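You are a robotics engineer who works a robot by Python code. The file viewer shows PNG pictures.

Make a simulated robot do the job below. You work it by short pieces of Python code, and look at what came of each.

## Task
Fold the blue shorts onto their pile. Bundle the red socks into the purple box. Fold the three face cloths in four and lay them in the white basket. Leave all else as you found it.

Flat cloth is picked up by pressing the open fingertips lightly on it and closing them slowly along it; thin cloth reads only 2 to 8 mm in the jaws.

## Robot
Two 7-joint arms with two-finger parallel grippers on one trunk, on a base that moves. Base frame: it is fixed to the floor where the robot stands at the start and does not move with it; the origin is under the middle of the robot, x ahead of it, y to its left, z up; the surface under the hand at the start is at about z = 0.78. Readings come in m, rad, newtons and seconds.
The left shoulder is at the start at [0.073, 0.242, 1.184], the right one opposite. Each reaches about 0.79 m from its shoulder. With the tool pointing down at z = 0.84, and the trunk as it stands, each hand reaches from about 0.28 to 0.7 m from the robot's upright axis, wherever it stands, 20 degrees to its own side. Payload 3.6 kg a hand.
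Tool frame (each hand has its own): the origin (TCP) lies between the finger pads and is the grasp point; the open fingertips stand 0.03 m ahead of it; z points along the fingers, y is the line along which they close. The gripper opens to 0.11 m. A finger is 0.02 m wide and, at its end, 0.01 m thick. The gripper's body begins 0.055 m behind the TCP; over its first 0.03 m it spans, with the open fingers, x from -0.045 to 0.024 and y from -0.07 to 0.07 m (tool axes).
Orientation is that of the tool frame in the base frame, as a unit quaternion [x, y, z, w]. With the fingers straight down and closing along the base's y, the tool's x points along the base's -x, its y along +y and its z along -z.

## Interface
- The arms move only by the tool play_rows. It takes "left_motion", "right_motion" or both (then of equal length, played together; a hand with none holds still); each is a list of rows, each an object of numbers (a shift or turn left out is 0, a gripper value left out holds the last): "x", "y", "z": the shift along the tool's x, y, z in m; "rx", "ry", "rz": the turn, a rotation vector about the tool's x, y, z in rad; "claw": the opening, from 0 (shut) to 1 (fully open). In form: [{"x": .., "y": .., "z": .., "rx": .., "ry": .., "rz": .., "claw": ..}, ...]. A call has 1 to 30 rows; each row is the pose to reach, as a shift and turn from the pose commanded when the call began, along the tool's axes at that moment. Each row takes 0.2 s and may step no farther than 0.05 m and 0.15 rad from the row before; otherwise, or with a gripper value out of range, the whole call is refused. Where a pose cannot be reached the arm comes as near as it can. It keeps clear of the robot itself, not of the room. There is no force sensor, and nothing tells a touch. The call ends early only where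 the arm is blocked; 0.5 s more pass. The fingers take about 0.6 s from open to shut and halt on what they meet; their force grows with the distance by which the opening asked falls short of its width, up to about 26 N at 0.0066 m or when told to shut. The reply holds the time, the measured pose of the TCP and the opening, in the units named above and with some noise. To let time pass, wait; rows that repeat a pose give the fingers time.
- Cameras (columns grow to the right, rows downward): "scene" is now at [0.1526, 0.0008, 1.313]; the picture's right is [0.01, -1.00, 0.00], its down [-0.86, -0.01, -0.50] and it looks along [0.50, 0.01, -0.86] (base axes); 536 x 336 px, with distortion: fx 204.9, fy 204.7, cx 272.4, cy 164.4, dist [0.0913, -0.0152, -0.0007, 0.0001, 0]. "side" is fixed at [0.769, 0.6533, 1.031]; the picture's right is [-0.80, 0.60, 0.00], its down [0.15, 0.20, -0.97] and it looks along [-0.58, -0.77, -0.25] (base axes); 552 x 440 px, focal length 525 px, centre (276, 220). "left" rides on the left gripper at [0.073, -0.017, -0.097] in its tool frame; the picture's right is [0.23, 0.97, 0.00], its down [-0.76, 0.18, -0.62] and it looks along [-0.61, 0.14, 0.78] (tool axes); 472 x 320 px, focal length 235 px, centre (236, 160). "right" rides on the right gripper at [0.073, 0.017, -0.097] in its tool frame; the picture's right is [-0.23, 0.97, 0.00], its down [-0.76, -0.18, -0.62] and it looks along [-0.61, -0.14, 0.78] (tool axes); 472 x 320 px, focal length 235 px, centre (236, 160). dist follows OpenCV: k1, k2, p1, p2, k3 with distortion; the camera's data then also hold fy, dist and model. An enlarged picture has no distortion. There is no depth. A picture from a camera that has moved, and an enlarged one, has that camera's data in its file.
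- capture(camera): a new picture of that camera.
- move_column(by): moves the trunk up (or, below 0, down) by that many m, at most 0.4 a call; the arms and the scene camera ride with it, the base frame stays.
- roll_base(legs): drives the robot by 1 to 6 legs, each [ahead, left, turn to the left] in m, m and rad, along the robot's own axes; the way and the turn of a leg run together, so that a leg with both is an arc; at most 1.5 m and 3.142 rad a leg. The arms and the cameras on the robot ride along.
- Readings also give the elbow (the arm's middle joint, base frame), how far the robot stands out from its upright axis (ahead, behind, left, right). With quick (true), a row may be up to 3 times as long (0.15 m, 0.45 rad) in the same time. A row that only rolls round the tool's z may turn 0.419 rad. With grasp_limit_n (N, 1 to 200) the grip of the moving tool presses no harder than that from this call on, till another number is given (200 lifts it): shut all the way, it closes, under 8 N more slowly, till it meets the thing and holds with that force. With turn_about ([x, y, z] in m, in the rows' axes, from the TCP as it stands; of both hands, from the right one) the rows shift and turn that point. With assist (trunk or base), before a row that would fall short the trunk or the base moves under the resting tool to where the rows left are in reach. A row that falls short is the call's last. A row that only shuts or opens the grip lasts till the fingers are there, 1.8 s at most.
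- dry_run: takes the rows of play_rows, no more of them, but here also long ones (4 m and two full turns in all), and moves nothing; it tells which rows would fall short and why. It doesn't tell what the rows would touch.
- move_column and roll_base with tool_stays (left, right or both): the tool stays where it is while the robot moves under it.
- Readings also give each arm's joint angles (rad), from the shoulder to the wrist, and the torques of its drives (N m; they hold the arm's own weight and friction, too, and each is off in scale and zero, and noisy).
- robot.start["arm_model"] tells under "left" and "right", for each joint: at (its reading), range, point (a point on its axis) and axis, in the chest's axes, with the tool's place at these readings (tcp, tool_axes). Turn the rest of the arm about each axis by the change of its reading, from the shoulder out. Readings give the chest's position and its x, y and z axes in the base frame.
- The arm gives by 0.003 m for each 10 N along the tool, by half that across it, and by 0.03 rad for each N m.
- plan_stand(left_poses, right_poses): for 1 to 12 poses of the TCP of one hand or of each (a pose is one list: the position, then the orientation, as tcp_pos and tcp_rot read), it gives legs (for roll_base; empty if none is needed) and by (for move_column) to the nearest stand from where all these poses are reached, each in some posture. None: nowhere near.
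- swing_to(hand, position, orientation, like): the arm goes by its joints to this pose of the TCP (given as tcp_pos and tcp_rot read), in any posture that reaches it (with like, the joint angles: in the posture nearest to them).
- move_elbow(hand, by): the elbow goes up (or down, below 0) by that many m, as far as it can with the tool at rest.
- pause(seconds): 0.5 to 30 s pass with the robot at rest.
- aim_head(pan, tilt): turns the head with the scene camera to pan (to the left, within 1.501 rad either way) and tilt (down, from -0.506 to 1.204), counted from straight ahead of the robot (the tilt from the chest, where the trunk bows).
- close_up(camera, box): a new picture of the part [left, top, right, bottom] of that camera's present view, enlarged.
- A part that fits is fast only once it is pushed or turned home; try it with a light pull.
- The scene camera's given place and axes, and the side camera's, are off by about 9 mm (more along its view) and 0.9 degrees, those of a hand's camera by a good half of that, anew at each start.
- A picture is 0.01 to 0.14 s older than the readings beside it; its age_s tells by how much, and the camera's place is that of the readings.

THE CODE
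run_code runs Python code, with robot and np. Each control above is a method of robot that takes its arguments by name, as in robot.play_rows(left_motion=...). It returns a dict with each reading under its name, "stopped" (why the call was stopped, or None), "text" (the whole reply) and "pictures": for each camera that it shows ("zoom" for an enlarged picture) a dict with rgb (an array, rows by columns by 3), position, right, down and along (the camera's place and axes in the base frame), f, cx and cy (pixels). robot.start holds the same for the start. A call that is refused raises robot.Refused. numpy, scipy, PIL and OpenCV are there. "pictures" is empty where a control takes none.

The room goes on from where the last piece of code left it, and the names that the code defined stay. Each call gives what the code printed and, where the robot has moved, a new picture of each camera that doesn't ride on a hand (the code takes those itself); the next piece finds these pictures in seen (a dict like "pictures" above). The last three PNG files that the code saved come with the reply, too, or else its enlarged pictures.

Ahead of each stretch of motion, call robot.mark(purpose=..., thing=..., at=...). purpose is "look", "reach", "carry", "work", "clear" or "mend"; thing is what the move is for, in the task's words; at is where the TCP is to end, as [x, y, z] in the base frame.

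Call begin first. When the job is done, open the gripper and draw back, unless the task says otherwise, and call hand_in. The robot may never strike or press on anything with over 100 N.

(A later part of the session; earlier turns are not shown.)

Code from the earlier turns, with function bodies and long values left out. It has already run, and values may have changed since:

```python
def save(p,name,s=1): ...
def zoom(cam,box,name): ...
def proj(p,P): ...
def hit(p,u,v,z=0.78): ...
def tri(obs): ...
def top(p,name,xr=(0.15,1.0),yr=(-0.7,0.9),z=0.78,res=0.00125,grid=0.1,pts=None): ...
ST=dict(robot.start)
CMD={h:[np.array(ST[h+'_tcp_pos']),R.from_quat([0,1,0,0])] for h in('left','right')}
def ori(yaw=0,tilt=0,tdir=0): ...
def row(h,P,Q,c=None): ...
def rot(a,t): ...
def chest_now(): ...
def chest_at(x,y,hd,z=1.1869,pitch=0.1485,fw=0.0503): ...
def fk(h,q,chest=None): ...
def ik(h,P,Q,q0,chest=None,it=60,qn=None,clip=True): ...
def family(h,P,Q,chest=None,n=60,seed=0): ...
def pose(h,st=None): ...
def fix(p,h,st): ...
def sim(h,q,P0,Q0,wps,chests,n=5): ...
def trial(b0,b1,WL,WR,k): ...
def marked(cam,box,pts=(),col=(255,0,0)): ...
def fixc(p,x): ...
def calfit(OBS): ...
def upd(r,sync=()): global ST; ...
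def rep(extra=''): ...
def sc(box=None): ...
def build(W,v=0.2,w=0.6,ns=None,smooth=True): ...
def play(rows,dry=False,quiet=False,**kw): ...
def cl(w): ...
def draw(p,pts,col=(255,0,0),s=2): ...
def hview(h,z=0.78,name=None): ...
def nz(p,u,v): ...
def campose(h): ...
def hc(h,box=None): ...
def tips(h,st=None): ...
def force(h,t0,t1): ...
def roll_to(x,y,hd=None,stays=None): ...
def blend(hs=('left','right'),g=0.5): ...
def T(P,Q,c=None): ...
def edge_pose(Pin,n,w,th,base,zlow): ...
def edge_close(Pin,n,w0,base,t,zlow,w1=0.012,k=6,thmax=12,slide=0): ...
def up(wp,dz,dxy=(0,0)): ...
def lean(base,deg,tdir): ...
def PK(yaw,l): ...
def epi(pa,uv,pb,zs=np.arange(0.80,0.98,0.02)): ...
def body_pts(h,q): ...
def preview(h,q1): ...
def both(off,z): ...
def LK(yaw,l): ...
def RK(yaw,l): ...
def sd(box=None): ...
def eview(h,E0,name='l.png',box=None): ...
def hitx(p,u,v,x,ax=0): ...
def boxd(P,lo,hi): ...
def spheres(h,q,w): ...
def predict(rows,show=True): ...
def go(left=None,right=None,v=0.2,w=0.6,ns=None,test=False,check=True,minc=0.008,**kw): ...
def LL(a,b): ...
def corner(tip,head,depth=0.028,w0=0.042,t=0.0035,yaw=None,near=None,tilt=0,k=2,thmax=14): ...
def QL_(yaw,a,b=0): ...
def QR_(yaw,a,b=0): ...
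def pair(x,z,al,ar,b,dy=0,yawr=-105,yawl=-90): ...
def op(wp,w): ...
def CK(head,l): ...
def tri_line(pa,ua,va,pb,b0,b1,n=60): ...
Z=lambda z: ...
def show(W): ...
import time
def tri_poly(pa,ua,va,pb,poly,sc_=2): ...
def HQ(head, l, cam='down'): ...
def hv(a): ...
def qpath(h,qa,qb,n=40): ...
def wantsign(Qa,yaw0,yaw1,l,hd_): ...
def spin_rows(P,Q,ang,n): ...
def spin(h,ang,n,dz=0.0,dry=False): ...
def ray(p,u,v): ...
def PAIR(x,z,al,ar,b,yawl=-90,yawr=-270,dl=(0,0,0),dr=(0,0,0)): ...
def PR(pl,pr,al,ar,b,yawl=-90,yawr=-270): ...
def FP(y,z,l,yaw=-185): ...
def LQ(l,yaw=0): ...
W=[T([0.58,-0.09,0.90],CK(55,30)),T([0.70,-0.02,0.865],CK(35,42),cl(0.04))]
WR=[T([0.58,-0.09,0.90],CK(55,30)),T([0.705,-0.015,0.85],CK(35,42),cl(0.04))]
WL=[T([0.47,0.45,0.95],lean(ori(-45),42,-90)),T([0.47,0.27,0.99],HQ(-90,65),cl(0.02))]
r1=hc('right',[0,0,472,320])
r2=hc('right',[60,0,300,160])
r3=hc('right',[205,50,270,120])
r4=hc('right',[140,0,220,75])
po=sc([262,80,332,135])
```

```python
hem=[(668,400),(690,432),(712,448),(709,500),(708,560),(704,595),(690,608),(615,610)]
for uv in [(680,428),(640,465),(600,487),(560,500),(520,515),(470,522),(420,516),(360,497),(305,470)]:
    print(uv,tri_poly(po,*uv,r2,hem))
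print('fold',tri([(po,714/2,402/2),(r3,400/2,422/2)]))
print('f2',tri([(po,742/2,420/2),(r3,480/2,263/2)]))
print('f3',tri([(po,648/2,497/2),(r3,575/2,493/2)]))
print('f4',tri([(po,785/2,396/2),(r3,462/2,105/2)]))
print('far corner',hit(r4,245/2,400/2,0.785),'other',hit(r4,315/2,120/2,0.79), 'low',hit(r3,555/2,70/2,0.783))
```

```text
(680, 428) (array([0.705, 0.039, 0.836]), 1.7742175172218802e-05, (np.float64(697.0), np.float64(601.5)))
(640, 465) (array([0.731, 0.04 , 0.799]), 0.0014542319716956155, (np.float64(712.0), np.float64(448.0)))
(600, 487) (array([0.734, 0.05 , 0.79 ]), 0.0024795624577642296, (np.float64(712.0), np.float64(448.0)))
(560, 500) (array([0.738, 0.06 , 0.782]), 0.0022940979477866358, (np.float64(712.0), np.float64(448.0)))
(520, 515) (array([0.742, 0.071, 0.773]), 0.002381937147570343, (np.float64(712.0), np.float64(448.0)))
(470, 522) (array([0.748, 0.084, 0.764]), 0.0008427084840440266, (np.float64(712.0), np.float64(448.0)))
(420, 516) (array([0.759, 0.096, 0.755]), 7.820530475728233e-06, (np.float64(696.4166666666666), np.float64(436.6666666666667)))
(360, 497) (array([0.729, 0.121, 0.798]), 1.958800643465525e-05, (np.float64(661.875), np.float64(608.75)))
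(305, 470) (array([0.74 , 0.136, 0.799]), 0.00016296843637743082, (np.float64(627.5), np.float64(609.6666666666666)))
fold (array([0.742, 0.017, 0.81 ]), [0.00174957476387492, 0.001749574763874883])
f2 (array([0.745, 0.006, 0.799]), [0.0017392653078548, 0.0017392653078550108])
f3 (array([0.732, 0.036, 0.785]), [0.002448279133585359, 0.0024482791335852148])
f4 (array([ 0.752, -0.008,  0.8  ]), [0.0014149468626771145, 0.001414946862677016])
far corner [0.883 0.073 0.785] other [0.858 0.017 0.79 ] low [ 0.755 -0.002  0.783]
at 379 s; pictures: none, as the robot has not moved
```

```python
Qg=CK(8,42); hd=hv(8)
def scoop(Plow,Q,w):
    # pose whose lower finger's inner tip edge is at Plow
    yv=Q.apply([0,1,0]); yv=yv*np.sign(yv[2])
    return T(np.array(Plow)+yv*w/2,Q,cl(w))
go(right=[T([0.70,0.04,0.835],CK(20,42)),scoop([0.692,0.079,0.792],Qg,0.04)],v=0.12)
r1=hc('right',[100,20,340,200]); save(r1,'a.png',2)
po=sc([262,85,332,140]); save(po,'b.png',2)
```

```text
clear {'table': (0.041, 'r', 'body', 5)}
dry 6 rows: every row is in reach
l tcp [0.4722, 0.2951, 0.9964] err mm [ 2.2 -2.1 -6.3] rot [ 0.006 -0.     0.005] w 0.0201 elb [0.324 0.713 1.039]
   q [ 0.7   1.03 -0.78  2.25  1.96 -0.87 -0.45] tq [10.33, 5.64, 7.24, 2.7, 0.35, 0.6, -0.2]
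r tcp [0.6861, 0.0794, 0.8267] err mm [-0.7  1.1 -1. ] rot [ 0.002 -0.    -0.004] w 0.0399 elb [ 0.319 -0.095  0.967]
   q [ 0.87  0.27 -0.91  1.37  0.65 -1.21 -0.65] tq [15.49, -0.99, 4.4, 5.18, -0.26, 0.1, -0.19]
t 380.7 base [0.0693, 0.2426, -0.136] chest [0.1237, 0.236, 1.1868] stopped None
at 381 s; pictures: scene, side, a.png, b.png
```

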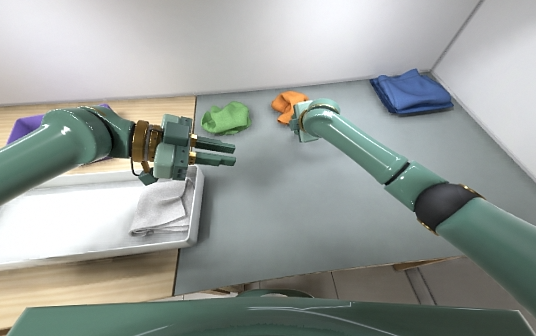

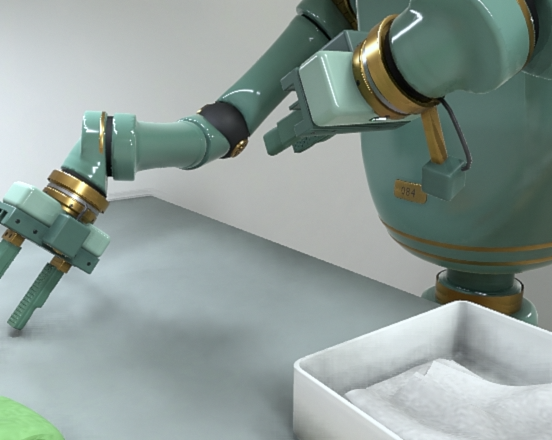

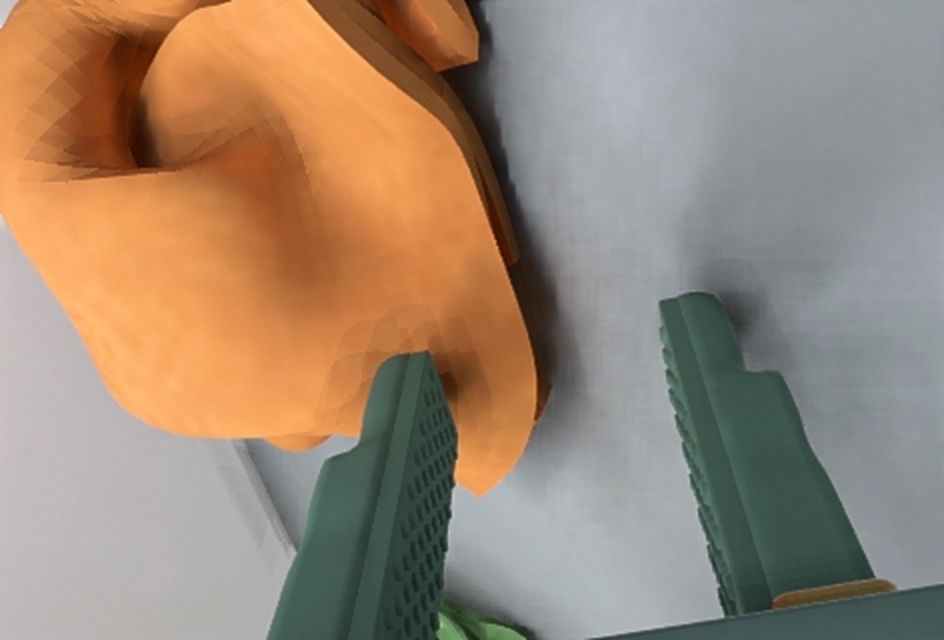

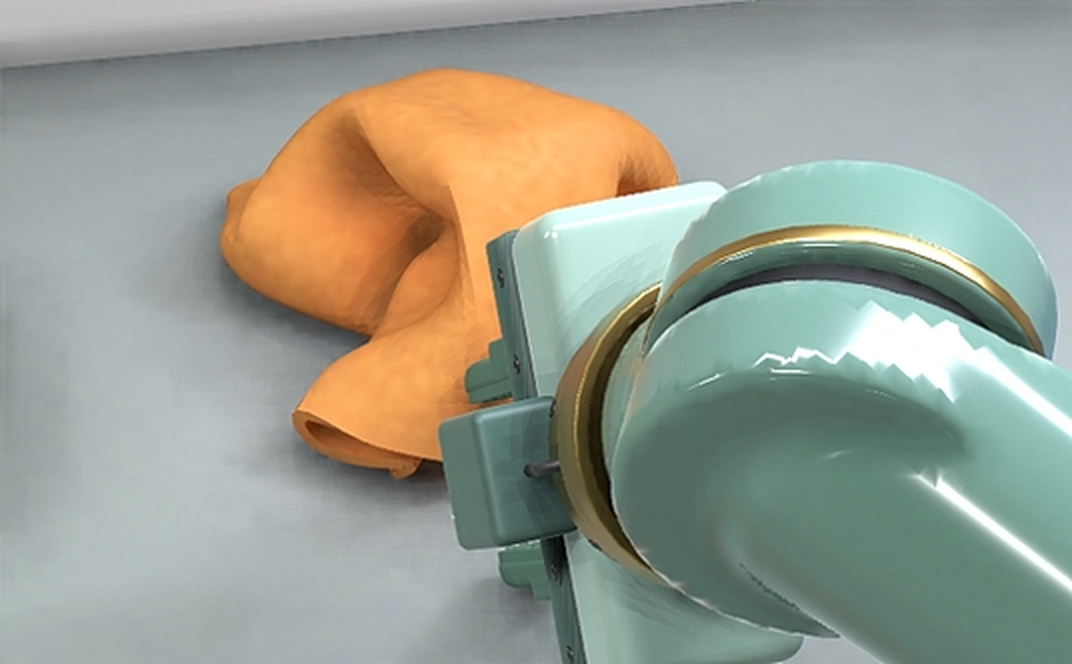

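```python
print(hit(r1,518/2,262/2,0.786),hit(r1,550/2,385/2,0.783))
print('under tip',tri([(po,400/2,477/2),(r1,550/2,385/2)]))
print('loop',tri([(po,296/2,412/2),(r1,478/2,495/2)]))
hem1=[(450,128),(480,200),(510,275),(528,330),(537,390),(528,440),(505,478),(478,495)]
for uv in [(440,462),(400,455),(350,436)]: print(uv,tri_poly(po,*uv,r1,hem1))
for uv in [(709,470),(709,510),(708,560)]: print(uv,tri_poly(r2,*uv,r1,hem1))
for z in (0.79,0.795,0.80): print(z,hit(r1,512/2,280/2,z),hit(r1,528/2,330/2,z))
```

```text
[0.731 0.075 0.786] [0.73  0.107 0.783]
under tip (array([0.73 , 0.109, 0.781]), [0.0015206989414356916, 0.00152069894143568])
loop (array([0.743, 0.138, 0.798]), [0.001858032058702578, 0.0018580320587026837])
(440, 462) (array([0.722, 0.099, 0.793]), 0.0012681013354948814, (np.float64(537.0), np.float64(390.0)))
(400, 455) (array([0.734, 0.108, 0.783]), 2.541922967603965e-07, (np.float64(535.875), np.float64(382.5)))
(350, 436) (array([0.733, 0.123, 0.794]), 1.9490929324508753e-05, (np.float64(517.4583333333334), np.float64(457.4166666666667)))
(709, 470) (array([0.735, 0.059, 0.791]), 2.7203805444060847e-05, (np.float64(478.75), np.float64(197.0)))
(709, 510) (array([0.73 , 0.074, 0.79 ]), 1.4991986924686094e-05, (np.float64(507.5), np.float64(268.75)))
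(708, 560) (array([0.723, 0.087, 0.795]), 3.812052655616891e-05, (np.float64(530.25), np.float64(345.0)))
0.79 [0.73  0.076 0.79 ] [0.727 0.087 0.79 ]
0.795 [0.724 0.072 0.795] [0.722 0.083 0.795]
0.8 [0.719 0.068 0.8  ] [0.717 0.078 0.8  ]
at 381 s; pictures: none, as the robot has not moved
```

```python
Qg=CK(8,43)
a=scoop([0.736,0.0915,0.7868],Qg,0.03)
go(right=[scoop([0.708,0.0875,0.7872],Qg,0.032),a,(a[0]+Z(0.001),Qg,cl(0.01)),(None,None,0.0)],v=0.06)
r1=hc('right',[100,20,340,200]); save(r1,'a.png',2)
```

```text
clear {'table': (0.03, 'r', 'body', 4)}
dry 7 rows: every row is in reach
l tcp [0.4722, 0.2952, 0.9962] err mm [ 2.2 -2.  -6.5] rot [ 0.006 -0.     0.005] w 0.0201 elb [0.324 0.713 1.039]
   q [ 0.7   1.03 -0.78  2.25  1.96 -0.87 -0.45] tq [10.34, 5.46, 7.18, 2.99, 0.22, 0.62, -0.19]
r tcp [0.7257, 0.0911, 0.8194] err mm [-0.9  0.9 -0.6] rot [ 0.003 -0.001 -0.   ] w 0.0037 elb [ 0.343 -0.065  0.983]
   q [ 0.96  0.16 -0.94  1.11  0.62 -1.05 -0.74] tq [16.91, -1.01, 4.09, 4.87, -0.19, 0.14, -0.22]
t 387.5 base [0.0693, 0.2426, -0.136] chest [0.1238, 0.2361, 1.1868] stopped None
at 388 s; pictures: scene, side, a.png
```

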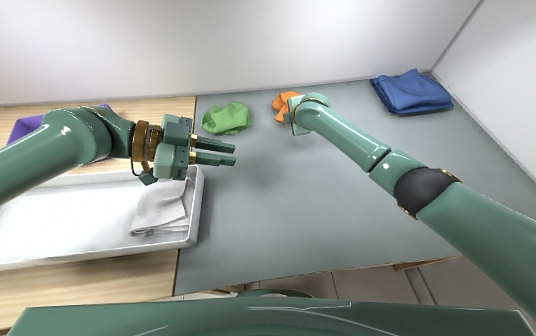

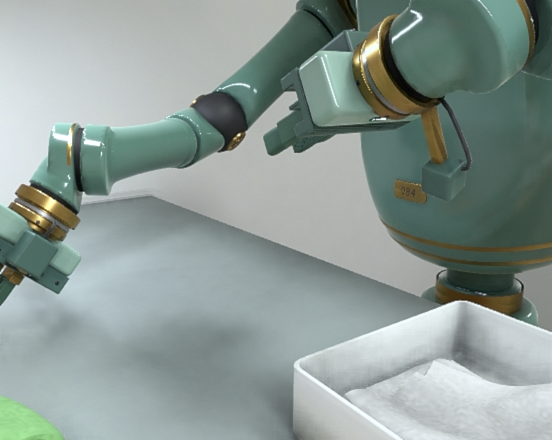

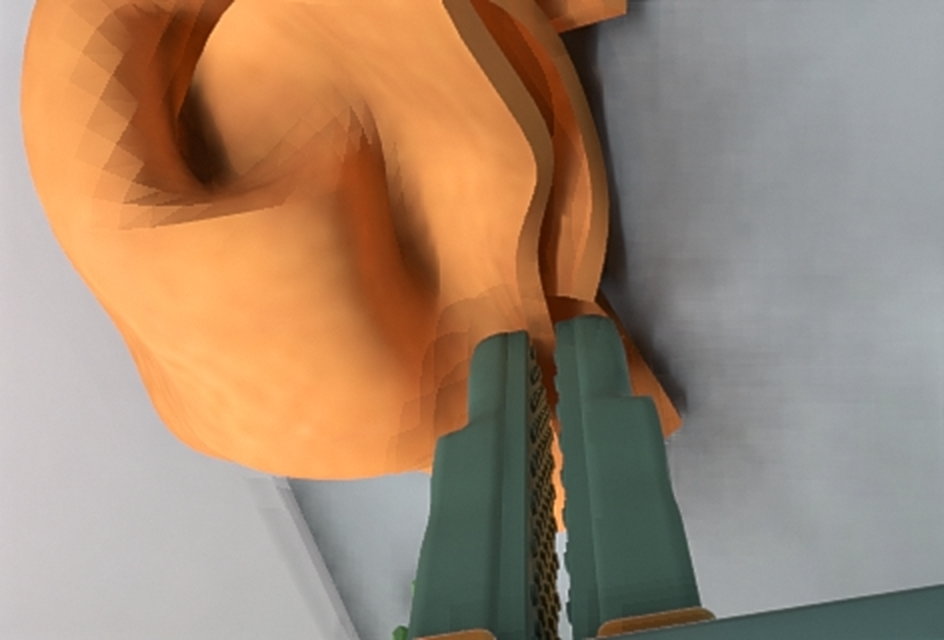

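```python
robot.mark(purpose="work",thing="orange face cloth",at=[0.47,0.02,1.18])
W=[T([0.71,0.085,0.87],CK(6,45)),T([0.61,0.06,0.985],CK(3,45)),T([0.51,0.03,1.10],CK(0,30)),T([0.478,0.02,1.15],CK(0,10))]
go(right=W,v=0.18)
time.sleep(2)
p1=sc([240,40,440,240]); save(p1,'a.png',2)
s1=sd([40,0,320,320]); save(s1,'b.png',2)
l1=hc('left',[0,0,472,320]); save(l1,'c.png',2)
```

```text
clear {}
dry 16 rows: every row is in reach
l tcp [0.4712, 0.2941, 0.9945] err mm [ 1.2 -3.1 -8.2] rot [0.008 0.    0.008] w 0.0201 elb [0.321 0.711 1.042]
   q [ 0.7   1.03 -0.78  2.25  1.96 -0.87 -0.45] tq [11.49, 5.99, 7.7, 2.87, 0.1, 0.56, -0.1]
r tcp [0.4713, 0.0213, 1.1787] err mm [-1.5  1.3 -0.8] rot [0.003 0.002 0.002] w 0.0036 elb [ 0.328 -0.224  1.258]
   q [ 1.98  0.72 -1.25  1.99  2.69 -2.37  0.5 ] tq [13.65, 0.44, 5.88, -1.83, -0.03, -0.2, -0.16]
t 391.2 base [0.0693, 0.2426, -0.136] chest [0.1246, 0.2352, 1.1842] stopped None
at 394 s; pictures: scene, side, a.png, b.png, c.png
```

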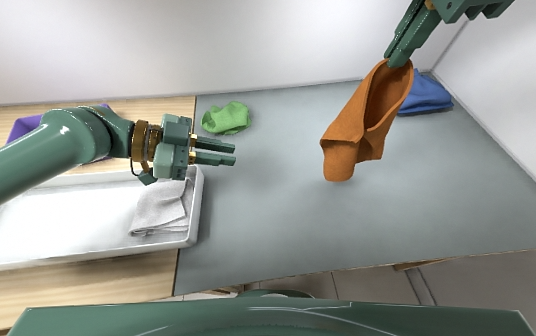

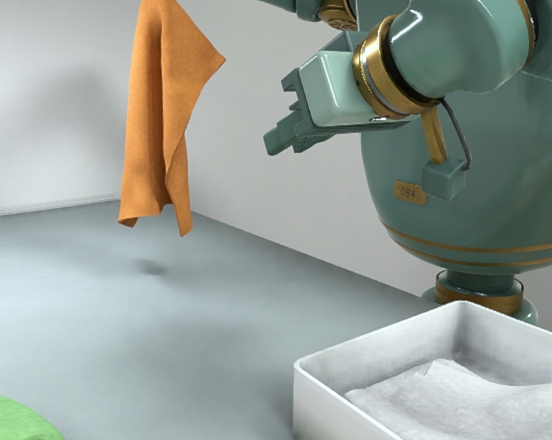

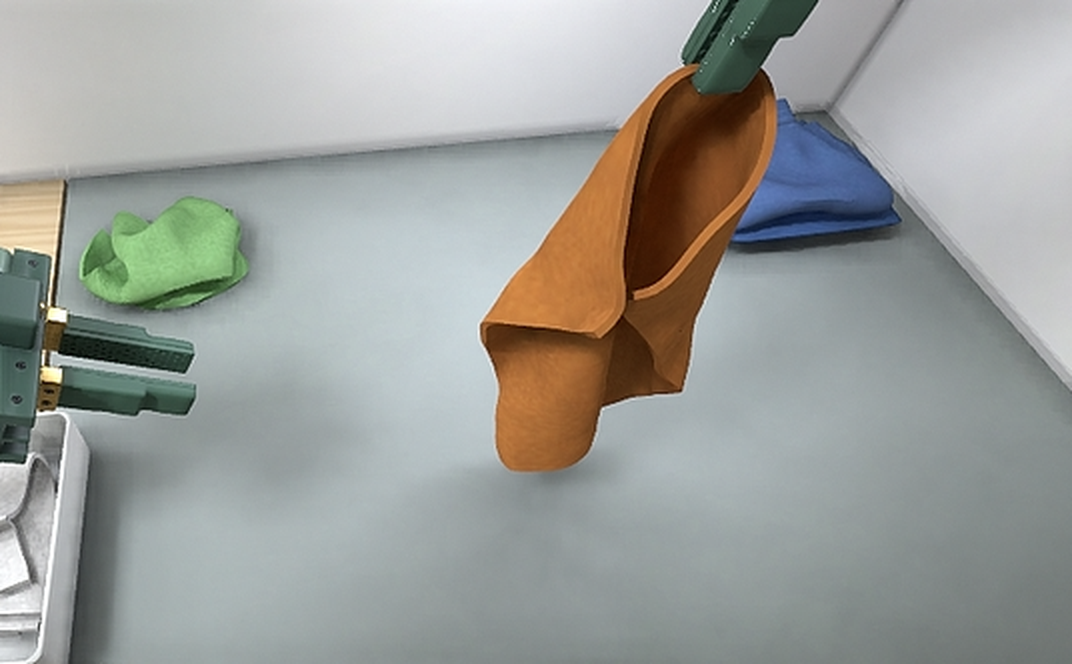

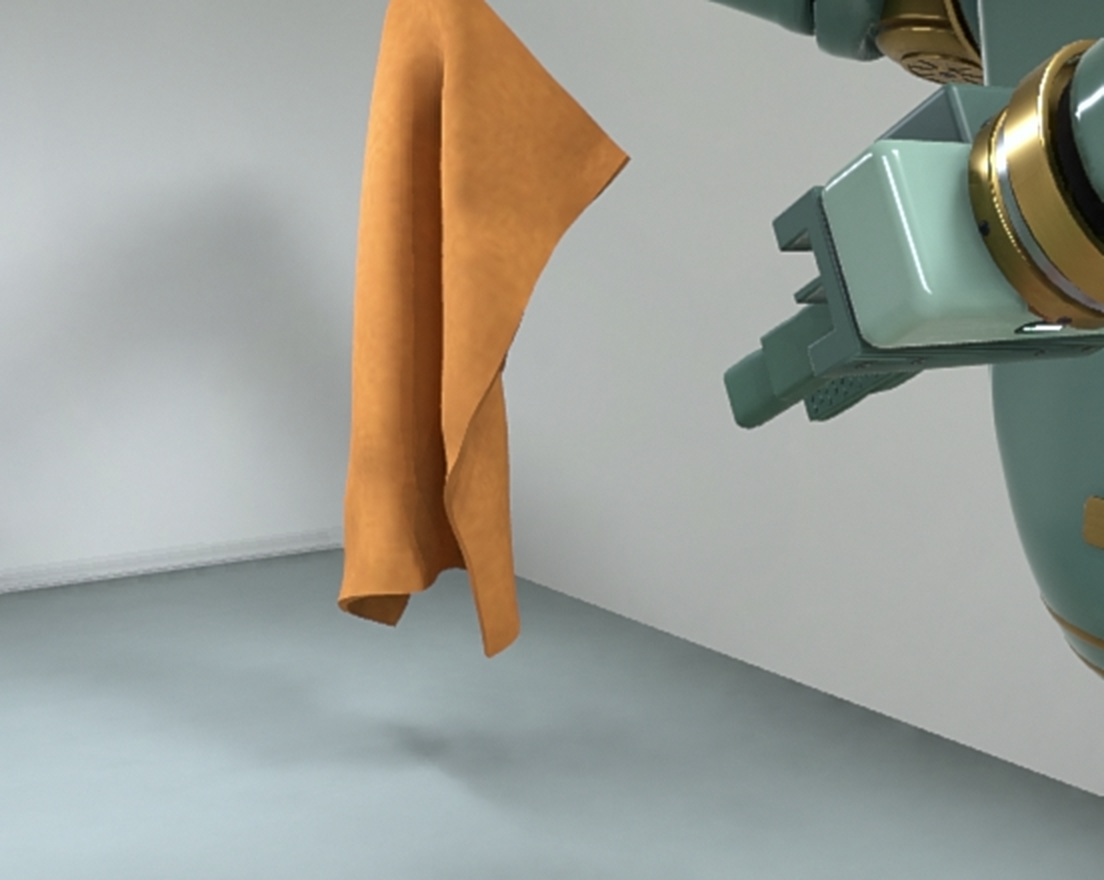

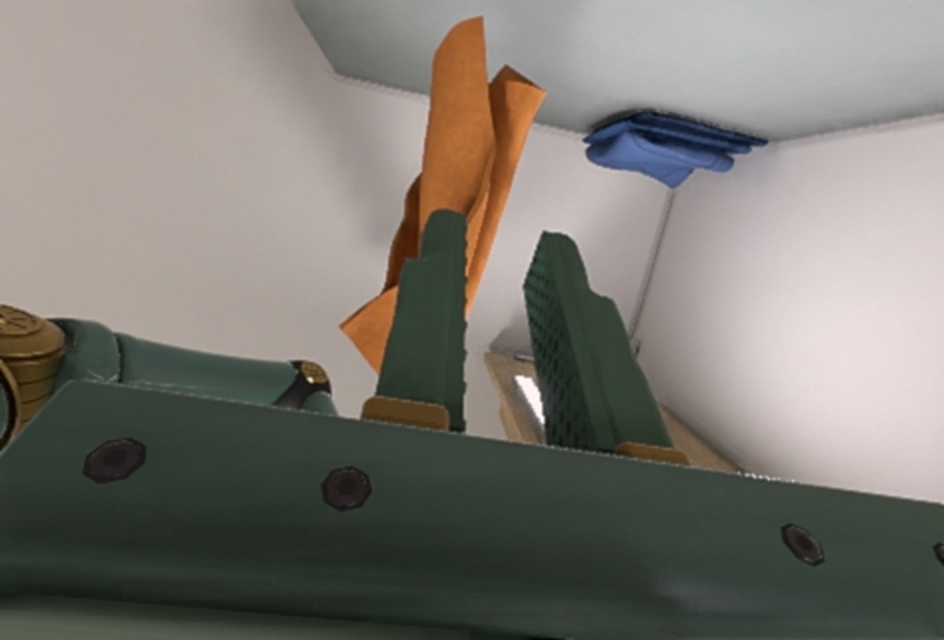

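```python
print('A',tri([(p1,602/2,336/2),(s1,629/2,157/2),(l1,340/2,326/2)]))
print('fold+y',tri_poly(p1,483,328,s1,[(629,157),(560,235),(525,310),(503,370),(447,470)]))
print('bot1',tri([(s1,490/2,657/2),(l1,482/2,17/2)]),'bot2',tri([(s1,395/2,626/2),(l1,507/2,66/2)]))
p2=sc([335,85,395,160]); save(p2,'a.png',2)
r1=hc('right',[100,0,380,200]); save(r1,'b.png',2)
l2=hc('left',[150,70,260,210]); save(l2,'c.png',2)
```

```text
A (array([0.404, 0.069, 1.068]), [0.0017872891647343226, 0.00276161432710231, 0.0014305179954625425])
fold+y (array([0.471, 0.093, 1.001]), 6.852946424926129e-05, (np.float64(524.0833333333334), np.float64(312.5)))
bot1 (array([0.466, 0.034, 0.836]), [0.002348016513166352, 0.002348016513166508]) bot2 (array([ 0.495, -0.01 ,  0.848]), [0.0036415008389385226, 0.0036415008389383764])
at 398 s; pictures: a.png, b.png, c.png
```

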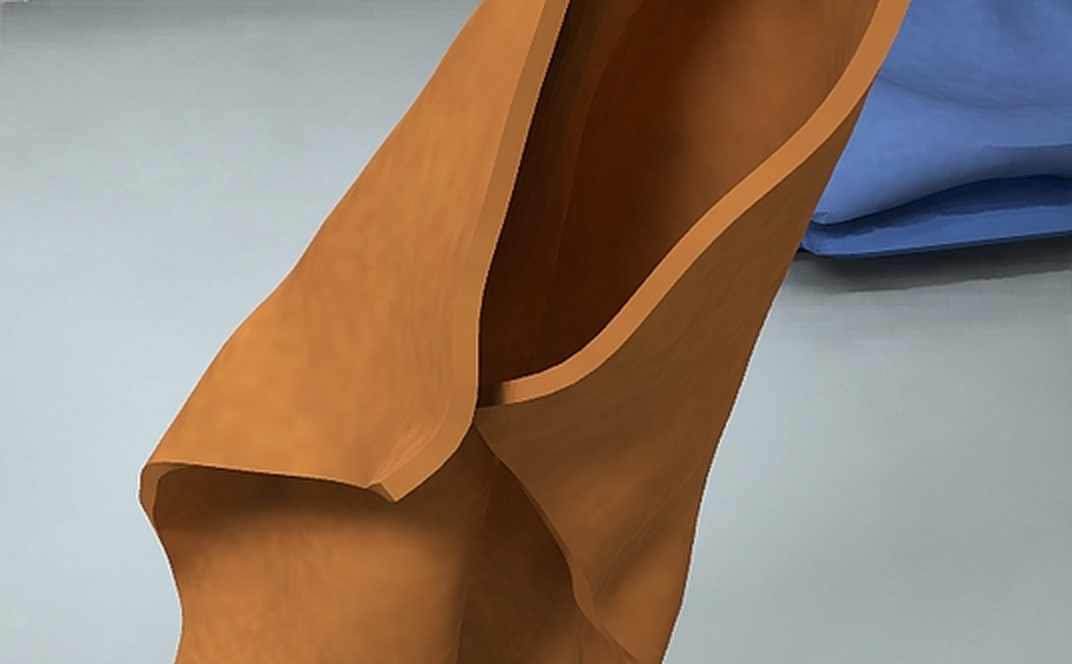

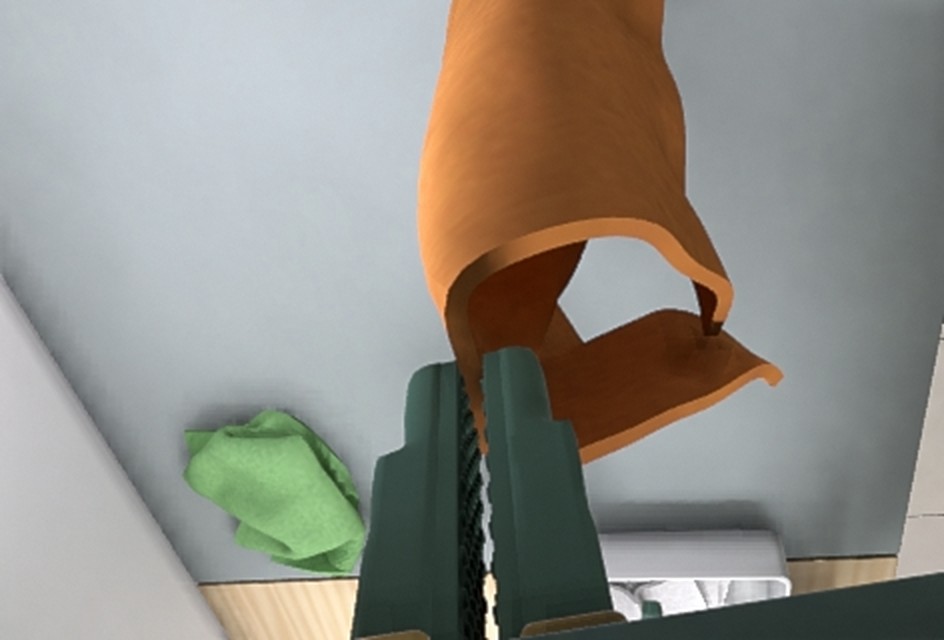

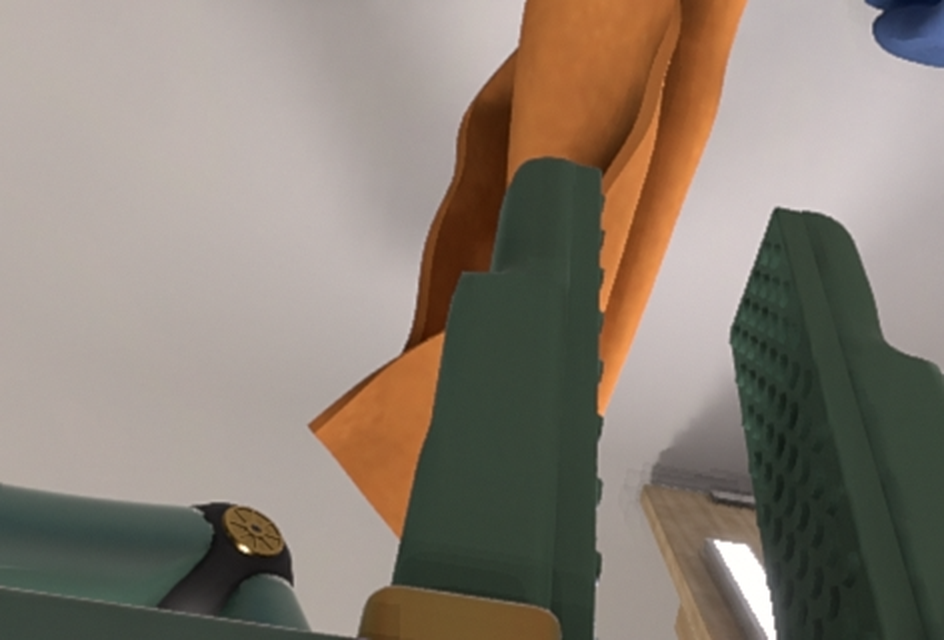

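```python
robot.mark(purpose="reach",thing="orange face cloth",at=[0.465,0.12,1.01])
print('B',tri([(p2,478/2,408/2),(r1,712/2,335/2)]),'A',tri([(p2,390/2,495/2),(r1,778/2,380/2)]))
WR=[T([0.478,0.02,1.135],lean(ori(-305),8,-10)),T([0.478,0.02,1.118],lean(ori(-332),8,-30)),T([0.478,0.02,1.088],lean(ori(-332),8,-30))]
WL=[T([0.468,0.23,1.0],HQ(-88,70),cl(0.03)),T([0.465,0.19,1.012],HQ(-85,74)),T([0.463,0.175,1.015],HQ(-85,74))]
go(left=WL,right=WR,v=0.08,w=0.55)
time.sleep(2)
p1=sc([250,60,420,210]); save(p1,'a.png',2)
r1=hc('right',[100,0,420,220]); save(r1,'b.png',2)
l1=hc('left',[120,20,360,180]); save(l1,'c.png',2)
```

```text
B (array([0.428, 0.057, 1.067]), [0.0007848494363042138, 0.0007848494363042053]) A (array([0.41 , 0.077, 1.065]), [0.0026258908404251774, 0.0026258908404251493])
clear {'shelf': (0.048, 'r', 'body', 5)}
dry 13 rows: every row is in reach
l tcp [0.4624, 0.2017, 1.0182] err mm [ 1.9 -2.  -5.1] rot [ 0.003 -0.003  0.002] w 0.0303 elb [0.352 0.644 0.988]
   q [ 0.74  0.75 -0.88  2.28  1.44 -0.75 -0.06] tq [11.74, 3.23, 6.92, 3.98, 0.02, 0.8, -0.2]
r tcp [0.4729, 0.0219, 1.1178] err mm [-1.5 -0.2  0.1] rot [-0.001  0.     0.006] w 0.0032 elb [ 0.318 -0.223  1.274]
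   q [ 2.09  0.72 -1.58  2.04  2.49 -2.07  1.39] tq [13.77, -0.22, 6.26, -1.67, -0.18, -0.07, -0.2]
t 401.7 base [0.0693, 0.2426, -0.136] chest [0.1246, 0.2345, 1.1825] stopped None
at 405 s; pictures: scene, side, a.png, b.png, c.png
```

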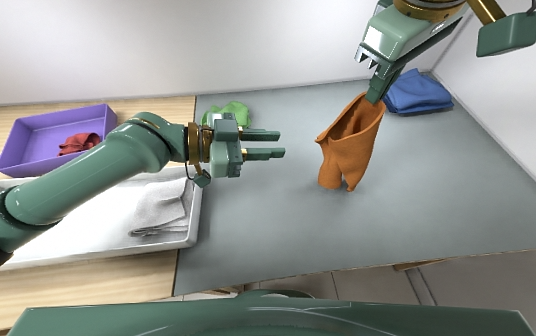

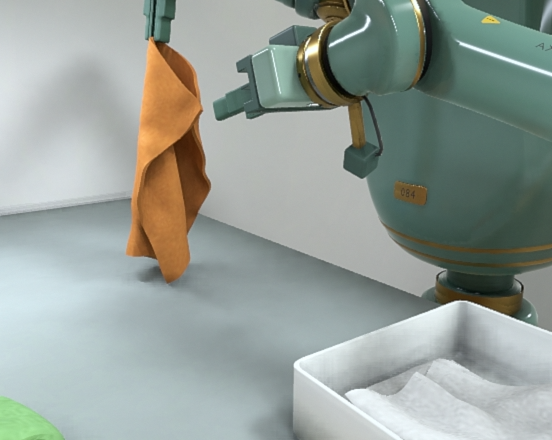

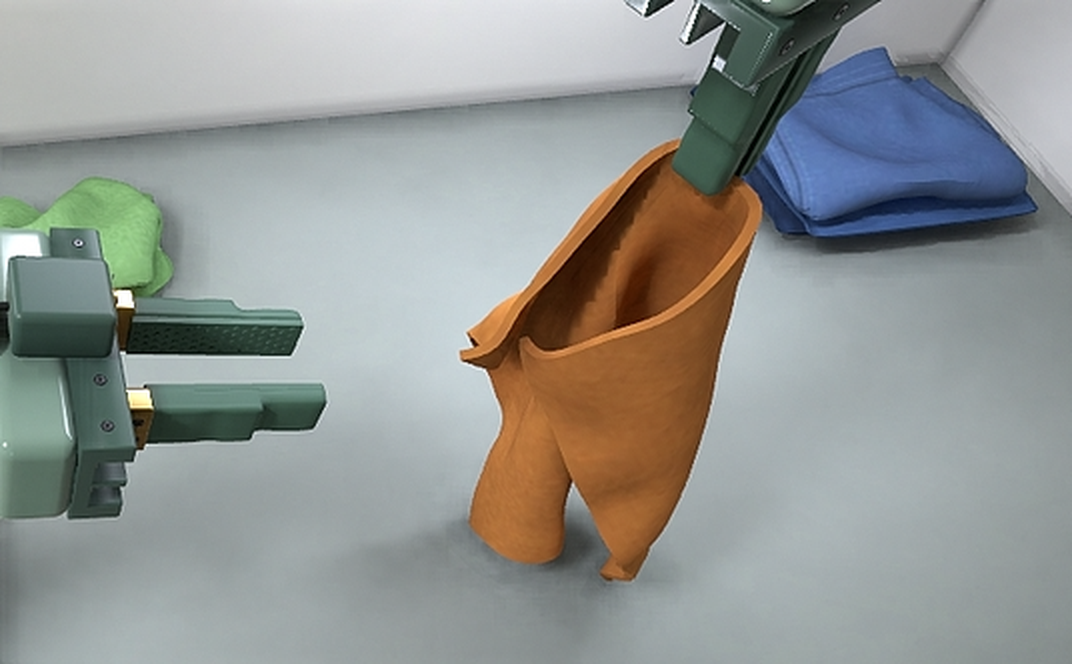

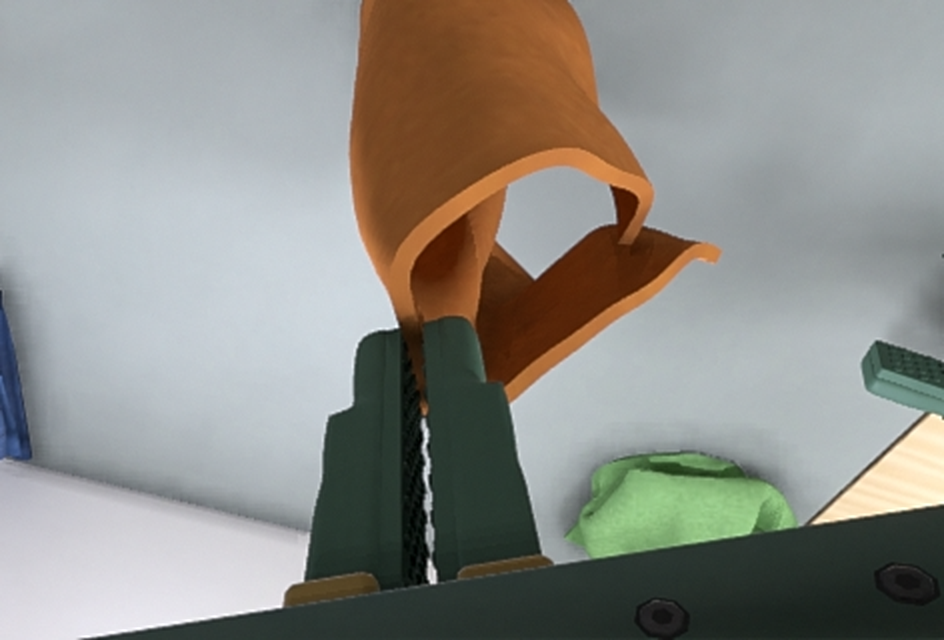

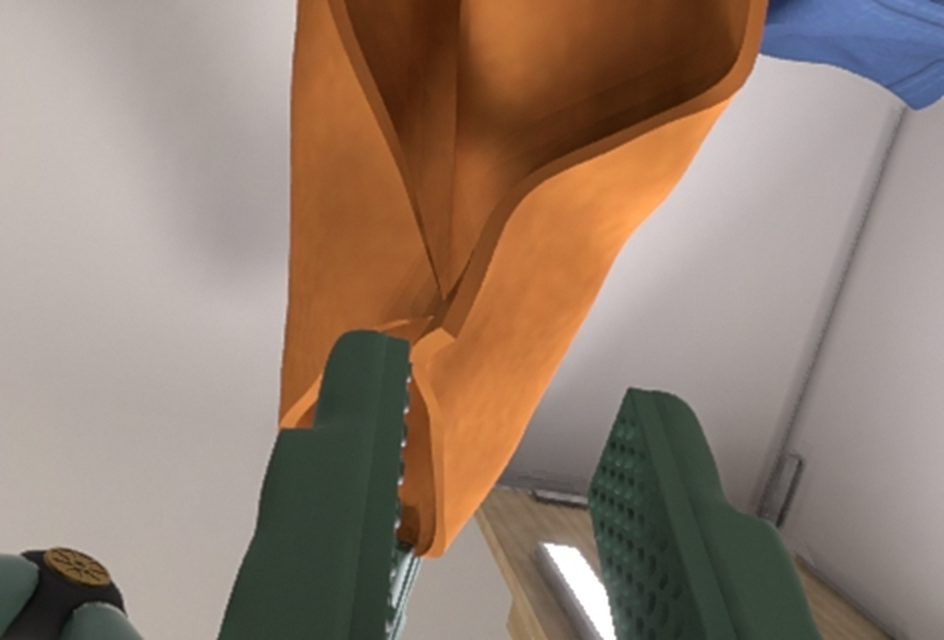

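```python
A=tri([(p1,462/2,356/2),(r1,718/2,255/2),(l1,447/2,334/2)]); print('A',A)
print('A sl',tri([(p1,462/2,356/2),(l1,447/2,334/2)]),'A rl',tri([(r1,718/2,255/2),(l1,447/2,334/2)]))
print('B',tri([(p1,525/2,340/2),(r1,626/2,243/2)]))
print('top edge',tri_poly(r1,650,290,p1,[(462,356),(490,350),(512,330),(530,295),(570,240),(610,185)]))
print('low edge',tri_poly(l1,490,235,r1,[(718,255),(690,238),(650,226),(610,224),(585,235)]))
print('low edge',tri_poly(l1,535,180,r1,[(718,255),(690,238),(650,226),(610,224),(585,235)]))
```

```text
A (array([0.463, 0.105, 1.013]), [0.0030231103196266, 0.0021585092840193734, 0.0022704499577301264])
A sl (array([0.462, 0.108, 1.013]), [0.0020615432990397143, 0.0020615432990397165]) A rl (array([0.464, 0.103, 1.015]), [0.0003306578656155064, 0.00033065786561565656])
B (array([0.47 , 0.077, 1.009]), [0.0014268402325972606, 0.0014268402325972676])
top edge (array([0.469, 0.079, 1.038]), 2.179274753325206e-05, (np.float64(533.3333333333334), np.float64(290.4166666666667)))
low edge (array([0.47 , 0.1  , 0.993]), 1.4420447346467397e-05, (np.float64(686.6666666666666), np.float64(237.0)))
low edge (array([0.475, 0.108, 0.981]), 1.1515778063007815e-05, (np.float64(693.5), np.float64(240.125)))
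at 405 s; pictures: none, as the robot has not moved
```

```python
def err(h): return np.array(ST[h+'_tcp_pos'])-CMD[h][0]
Qa=HQ(-80,74); za=Qa.apply([0,0,1]); e_=err('left')
G=np.array([0.4645,0.105,1.014])+0.022*za-e_
go(left=[T(G-0.04*za,Qa,cl(0.024)),T(G,Qa),(None,None,0.0)],v=0.08)
r1=hc('right',[100,0,420,220]); save(r1,'b.png',2)
l1=hc('left',[120,20,360,180]); save(l1,'c.png',2)
```

```text
clear {'basketN': (0.045, 'l', 'upper', 6)}
dry 8 rows: every row is in reach
l tcp [0.4622, 0.1123, 1.0158] err mm [ 0.9 -2.3 -5.5] rot [0.002 0.001 0.002] w 0.0028 elb [0.368 0.546 0.944]
   q [ 0.75  0.4  -0.95  2.18  1.04 -0.92  0.27] tq [12.1, -0.95, 6.51, 4.54, -0.23, 0.8, -0.15]
r tcp [0.4729, 0.0224, 1.1179] err mm [-1.5  0.3  0.2] rot [ 0.     0.002 -0.001] w 0.0032 elb [ 0.318 -0.223  1.274]
   q [ 2.09  0.72 -1.58  2.04  2.49 -2.06  1.4 ] tq [14.02, -0.4, 6.26, -1.83, -0.08, -0.18, -0.14]
t 407.1 base [0.0693, 0.2426, -0.136] chest [0.1246, 0.2348, 1.1825] stopped None
at 408 s; pictures: scene, side, b.png, c.png
```

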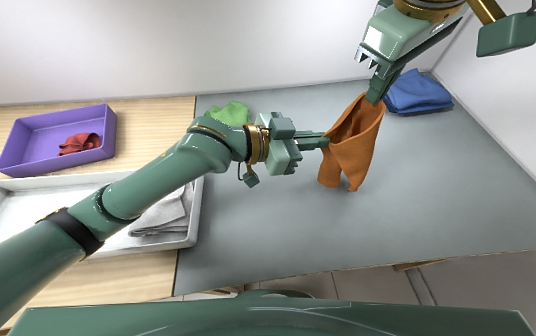

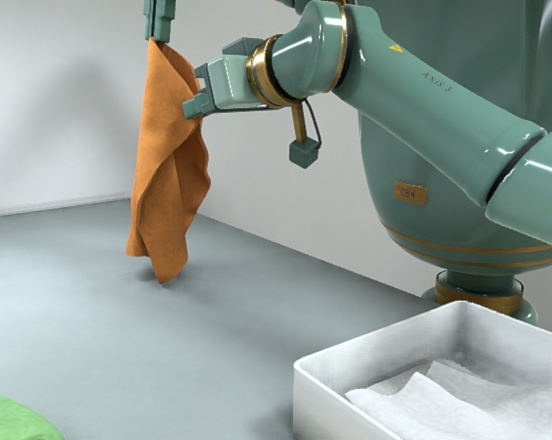

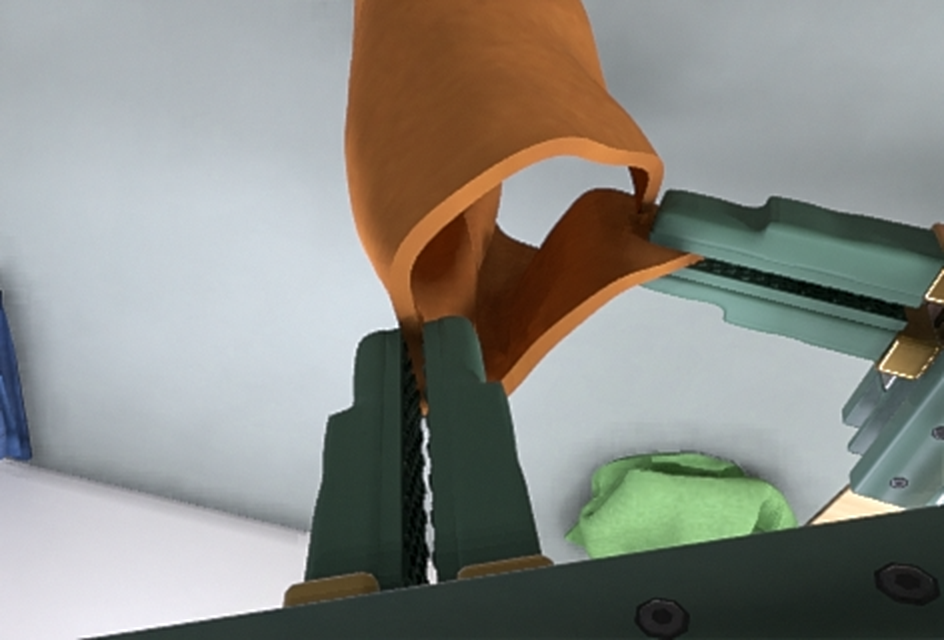

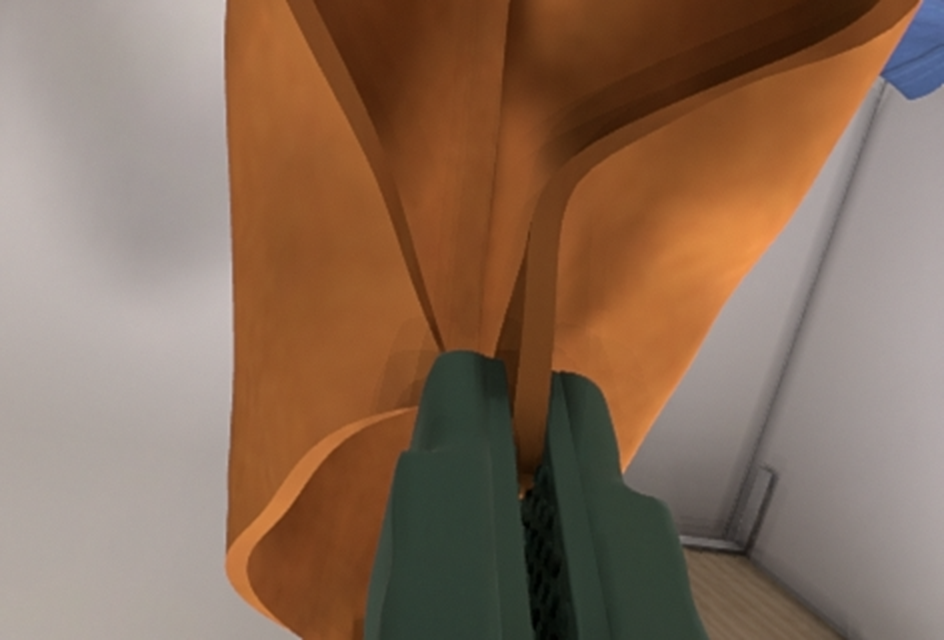

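```python
robot.mark(purpose="work",thing="orange face cloth",at=[0.47,0.25,1.17])
def RQ(l,head=90): return lean(ori(head-360),l,head)
WL=[T([0.47,0.155,1.075],HQ(-88,46)),T([0.47,0.215,1.128],HQ(-90,24)),T([0.47,0.245,1.143],HQ(-90,12))]
WR=[T([0.475,0.06,1.075],lean(ori(-295),24,80)),T([0.472,0.147,1.06],RQ(54)),T([0.47,0.225,1.04],RQ(77))]
go(left=WL,right=WR,v=0.12,w=0.62,test=True)
```

```text
pred l [ 1.994  0.519 -1.285  1.937  2.622 -2.034  0.752] elb [0.463 0.564 1.264] err 0.000 marg 0.24
pred r [ 0.842  0.557 -0.779  2.013  2.13  -1.117 -0.483] elb [ 0.281 -0.179  0.981] err 0.000 marg 0.41
clear {}
dry 17 rows: every row is in reach
at 408 s; pictures: scene, side
```

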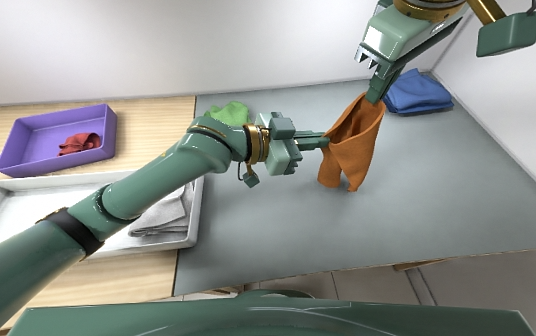

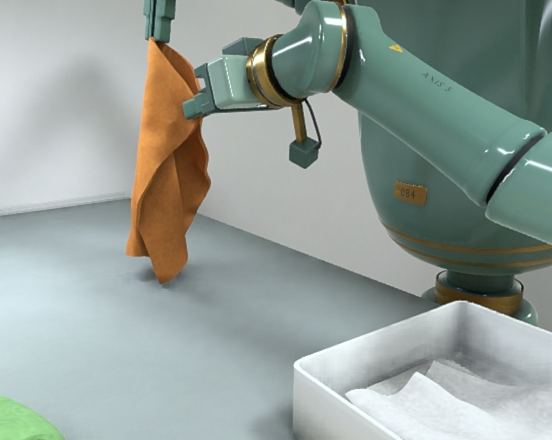

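```python
go(left=WL,right=WR,v=0.12,w=0.62)
time.sleep(1.5)
p1=sc([170,60,370,240]); save(p1,'a.png',2)
s1=sd([120,0,480,400]); save(s1,'b.png',2)
r1=hc('right',[60,0,420,240]); save(r1,'c.png',2)
```

```text
clear {}
dry 17 rows: every row is in reach
l tcp [0.4713, 0.2482, 1.1666] err mm [ 1.3 -3.  -5.7] rot [ 0.005 -0.002  0.007] w 0.0028 elb [0.466 0.567 1.264]
   q [ 1.98  0.51 -1.3   1.94  2.59 -2.02  0.75] tq [15.87, -0.09, 8.82, -2.2, -0.22, 0.33, -0.17]
r tcp [0.4678, 0.1949, 1.0478] err mm [-2.2 -0.9  1.1] rot [ 0.004 -0.002 -0.004] w 0.0032 elb [ 0.279 -0.178  0.982]
   q [ 0.83  0.56 -0.78  2.03  2.12 -1.11 -0.48] tq [11.64, 1.21, 4.99, 2.92, 0.34, 0.26, -0.23]
t 411.6 base [0.0693, 0.2426, -0.136] chest [0.1241, 0.2354, 1.1844] stopped None
at 414 s; pictures: scene, side, a.png, b.png, c.png
```

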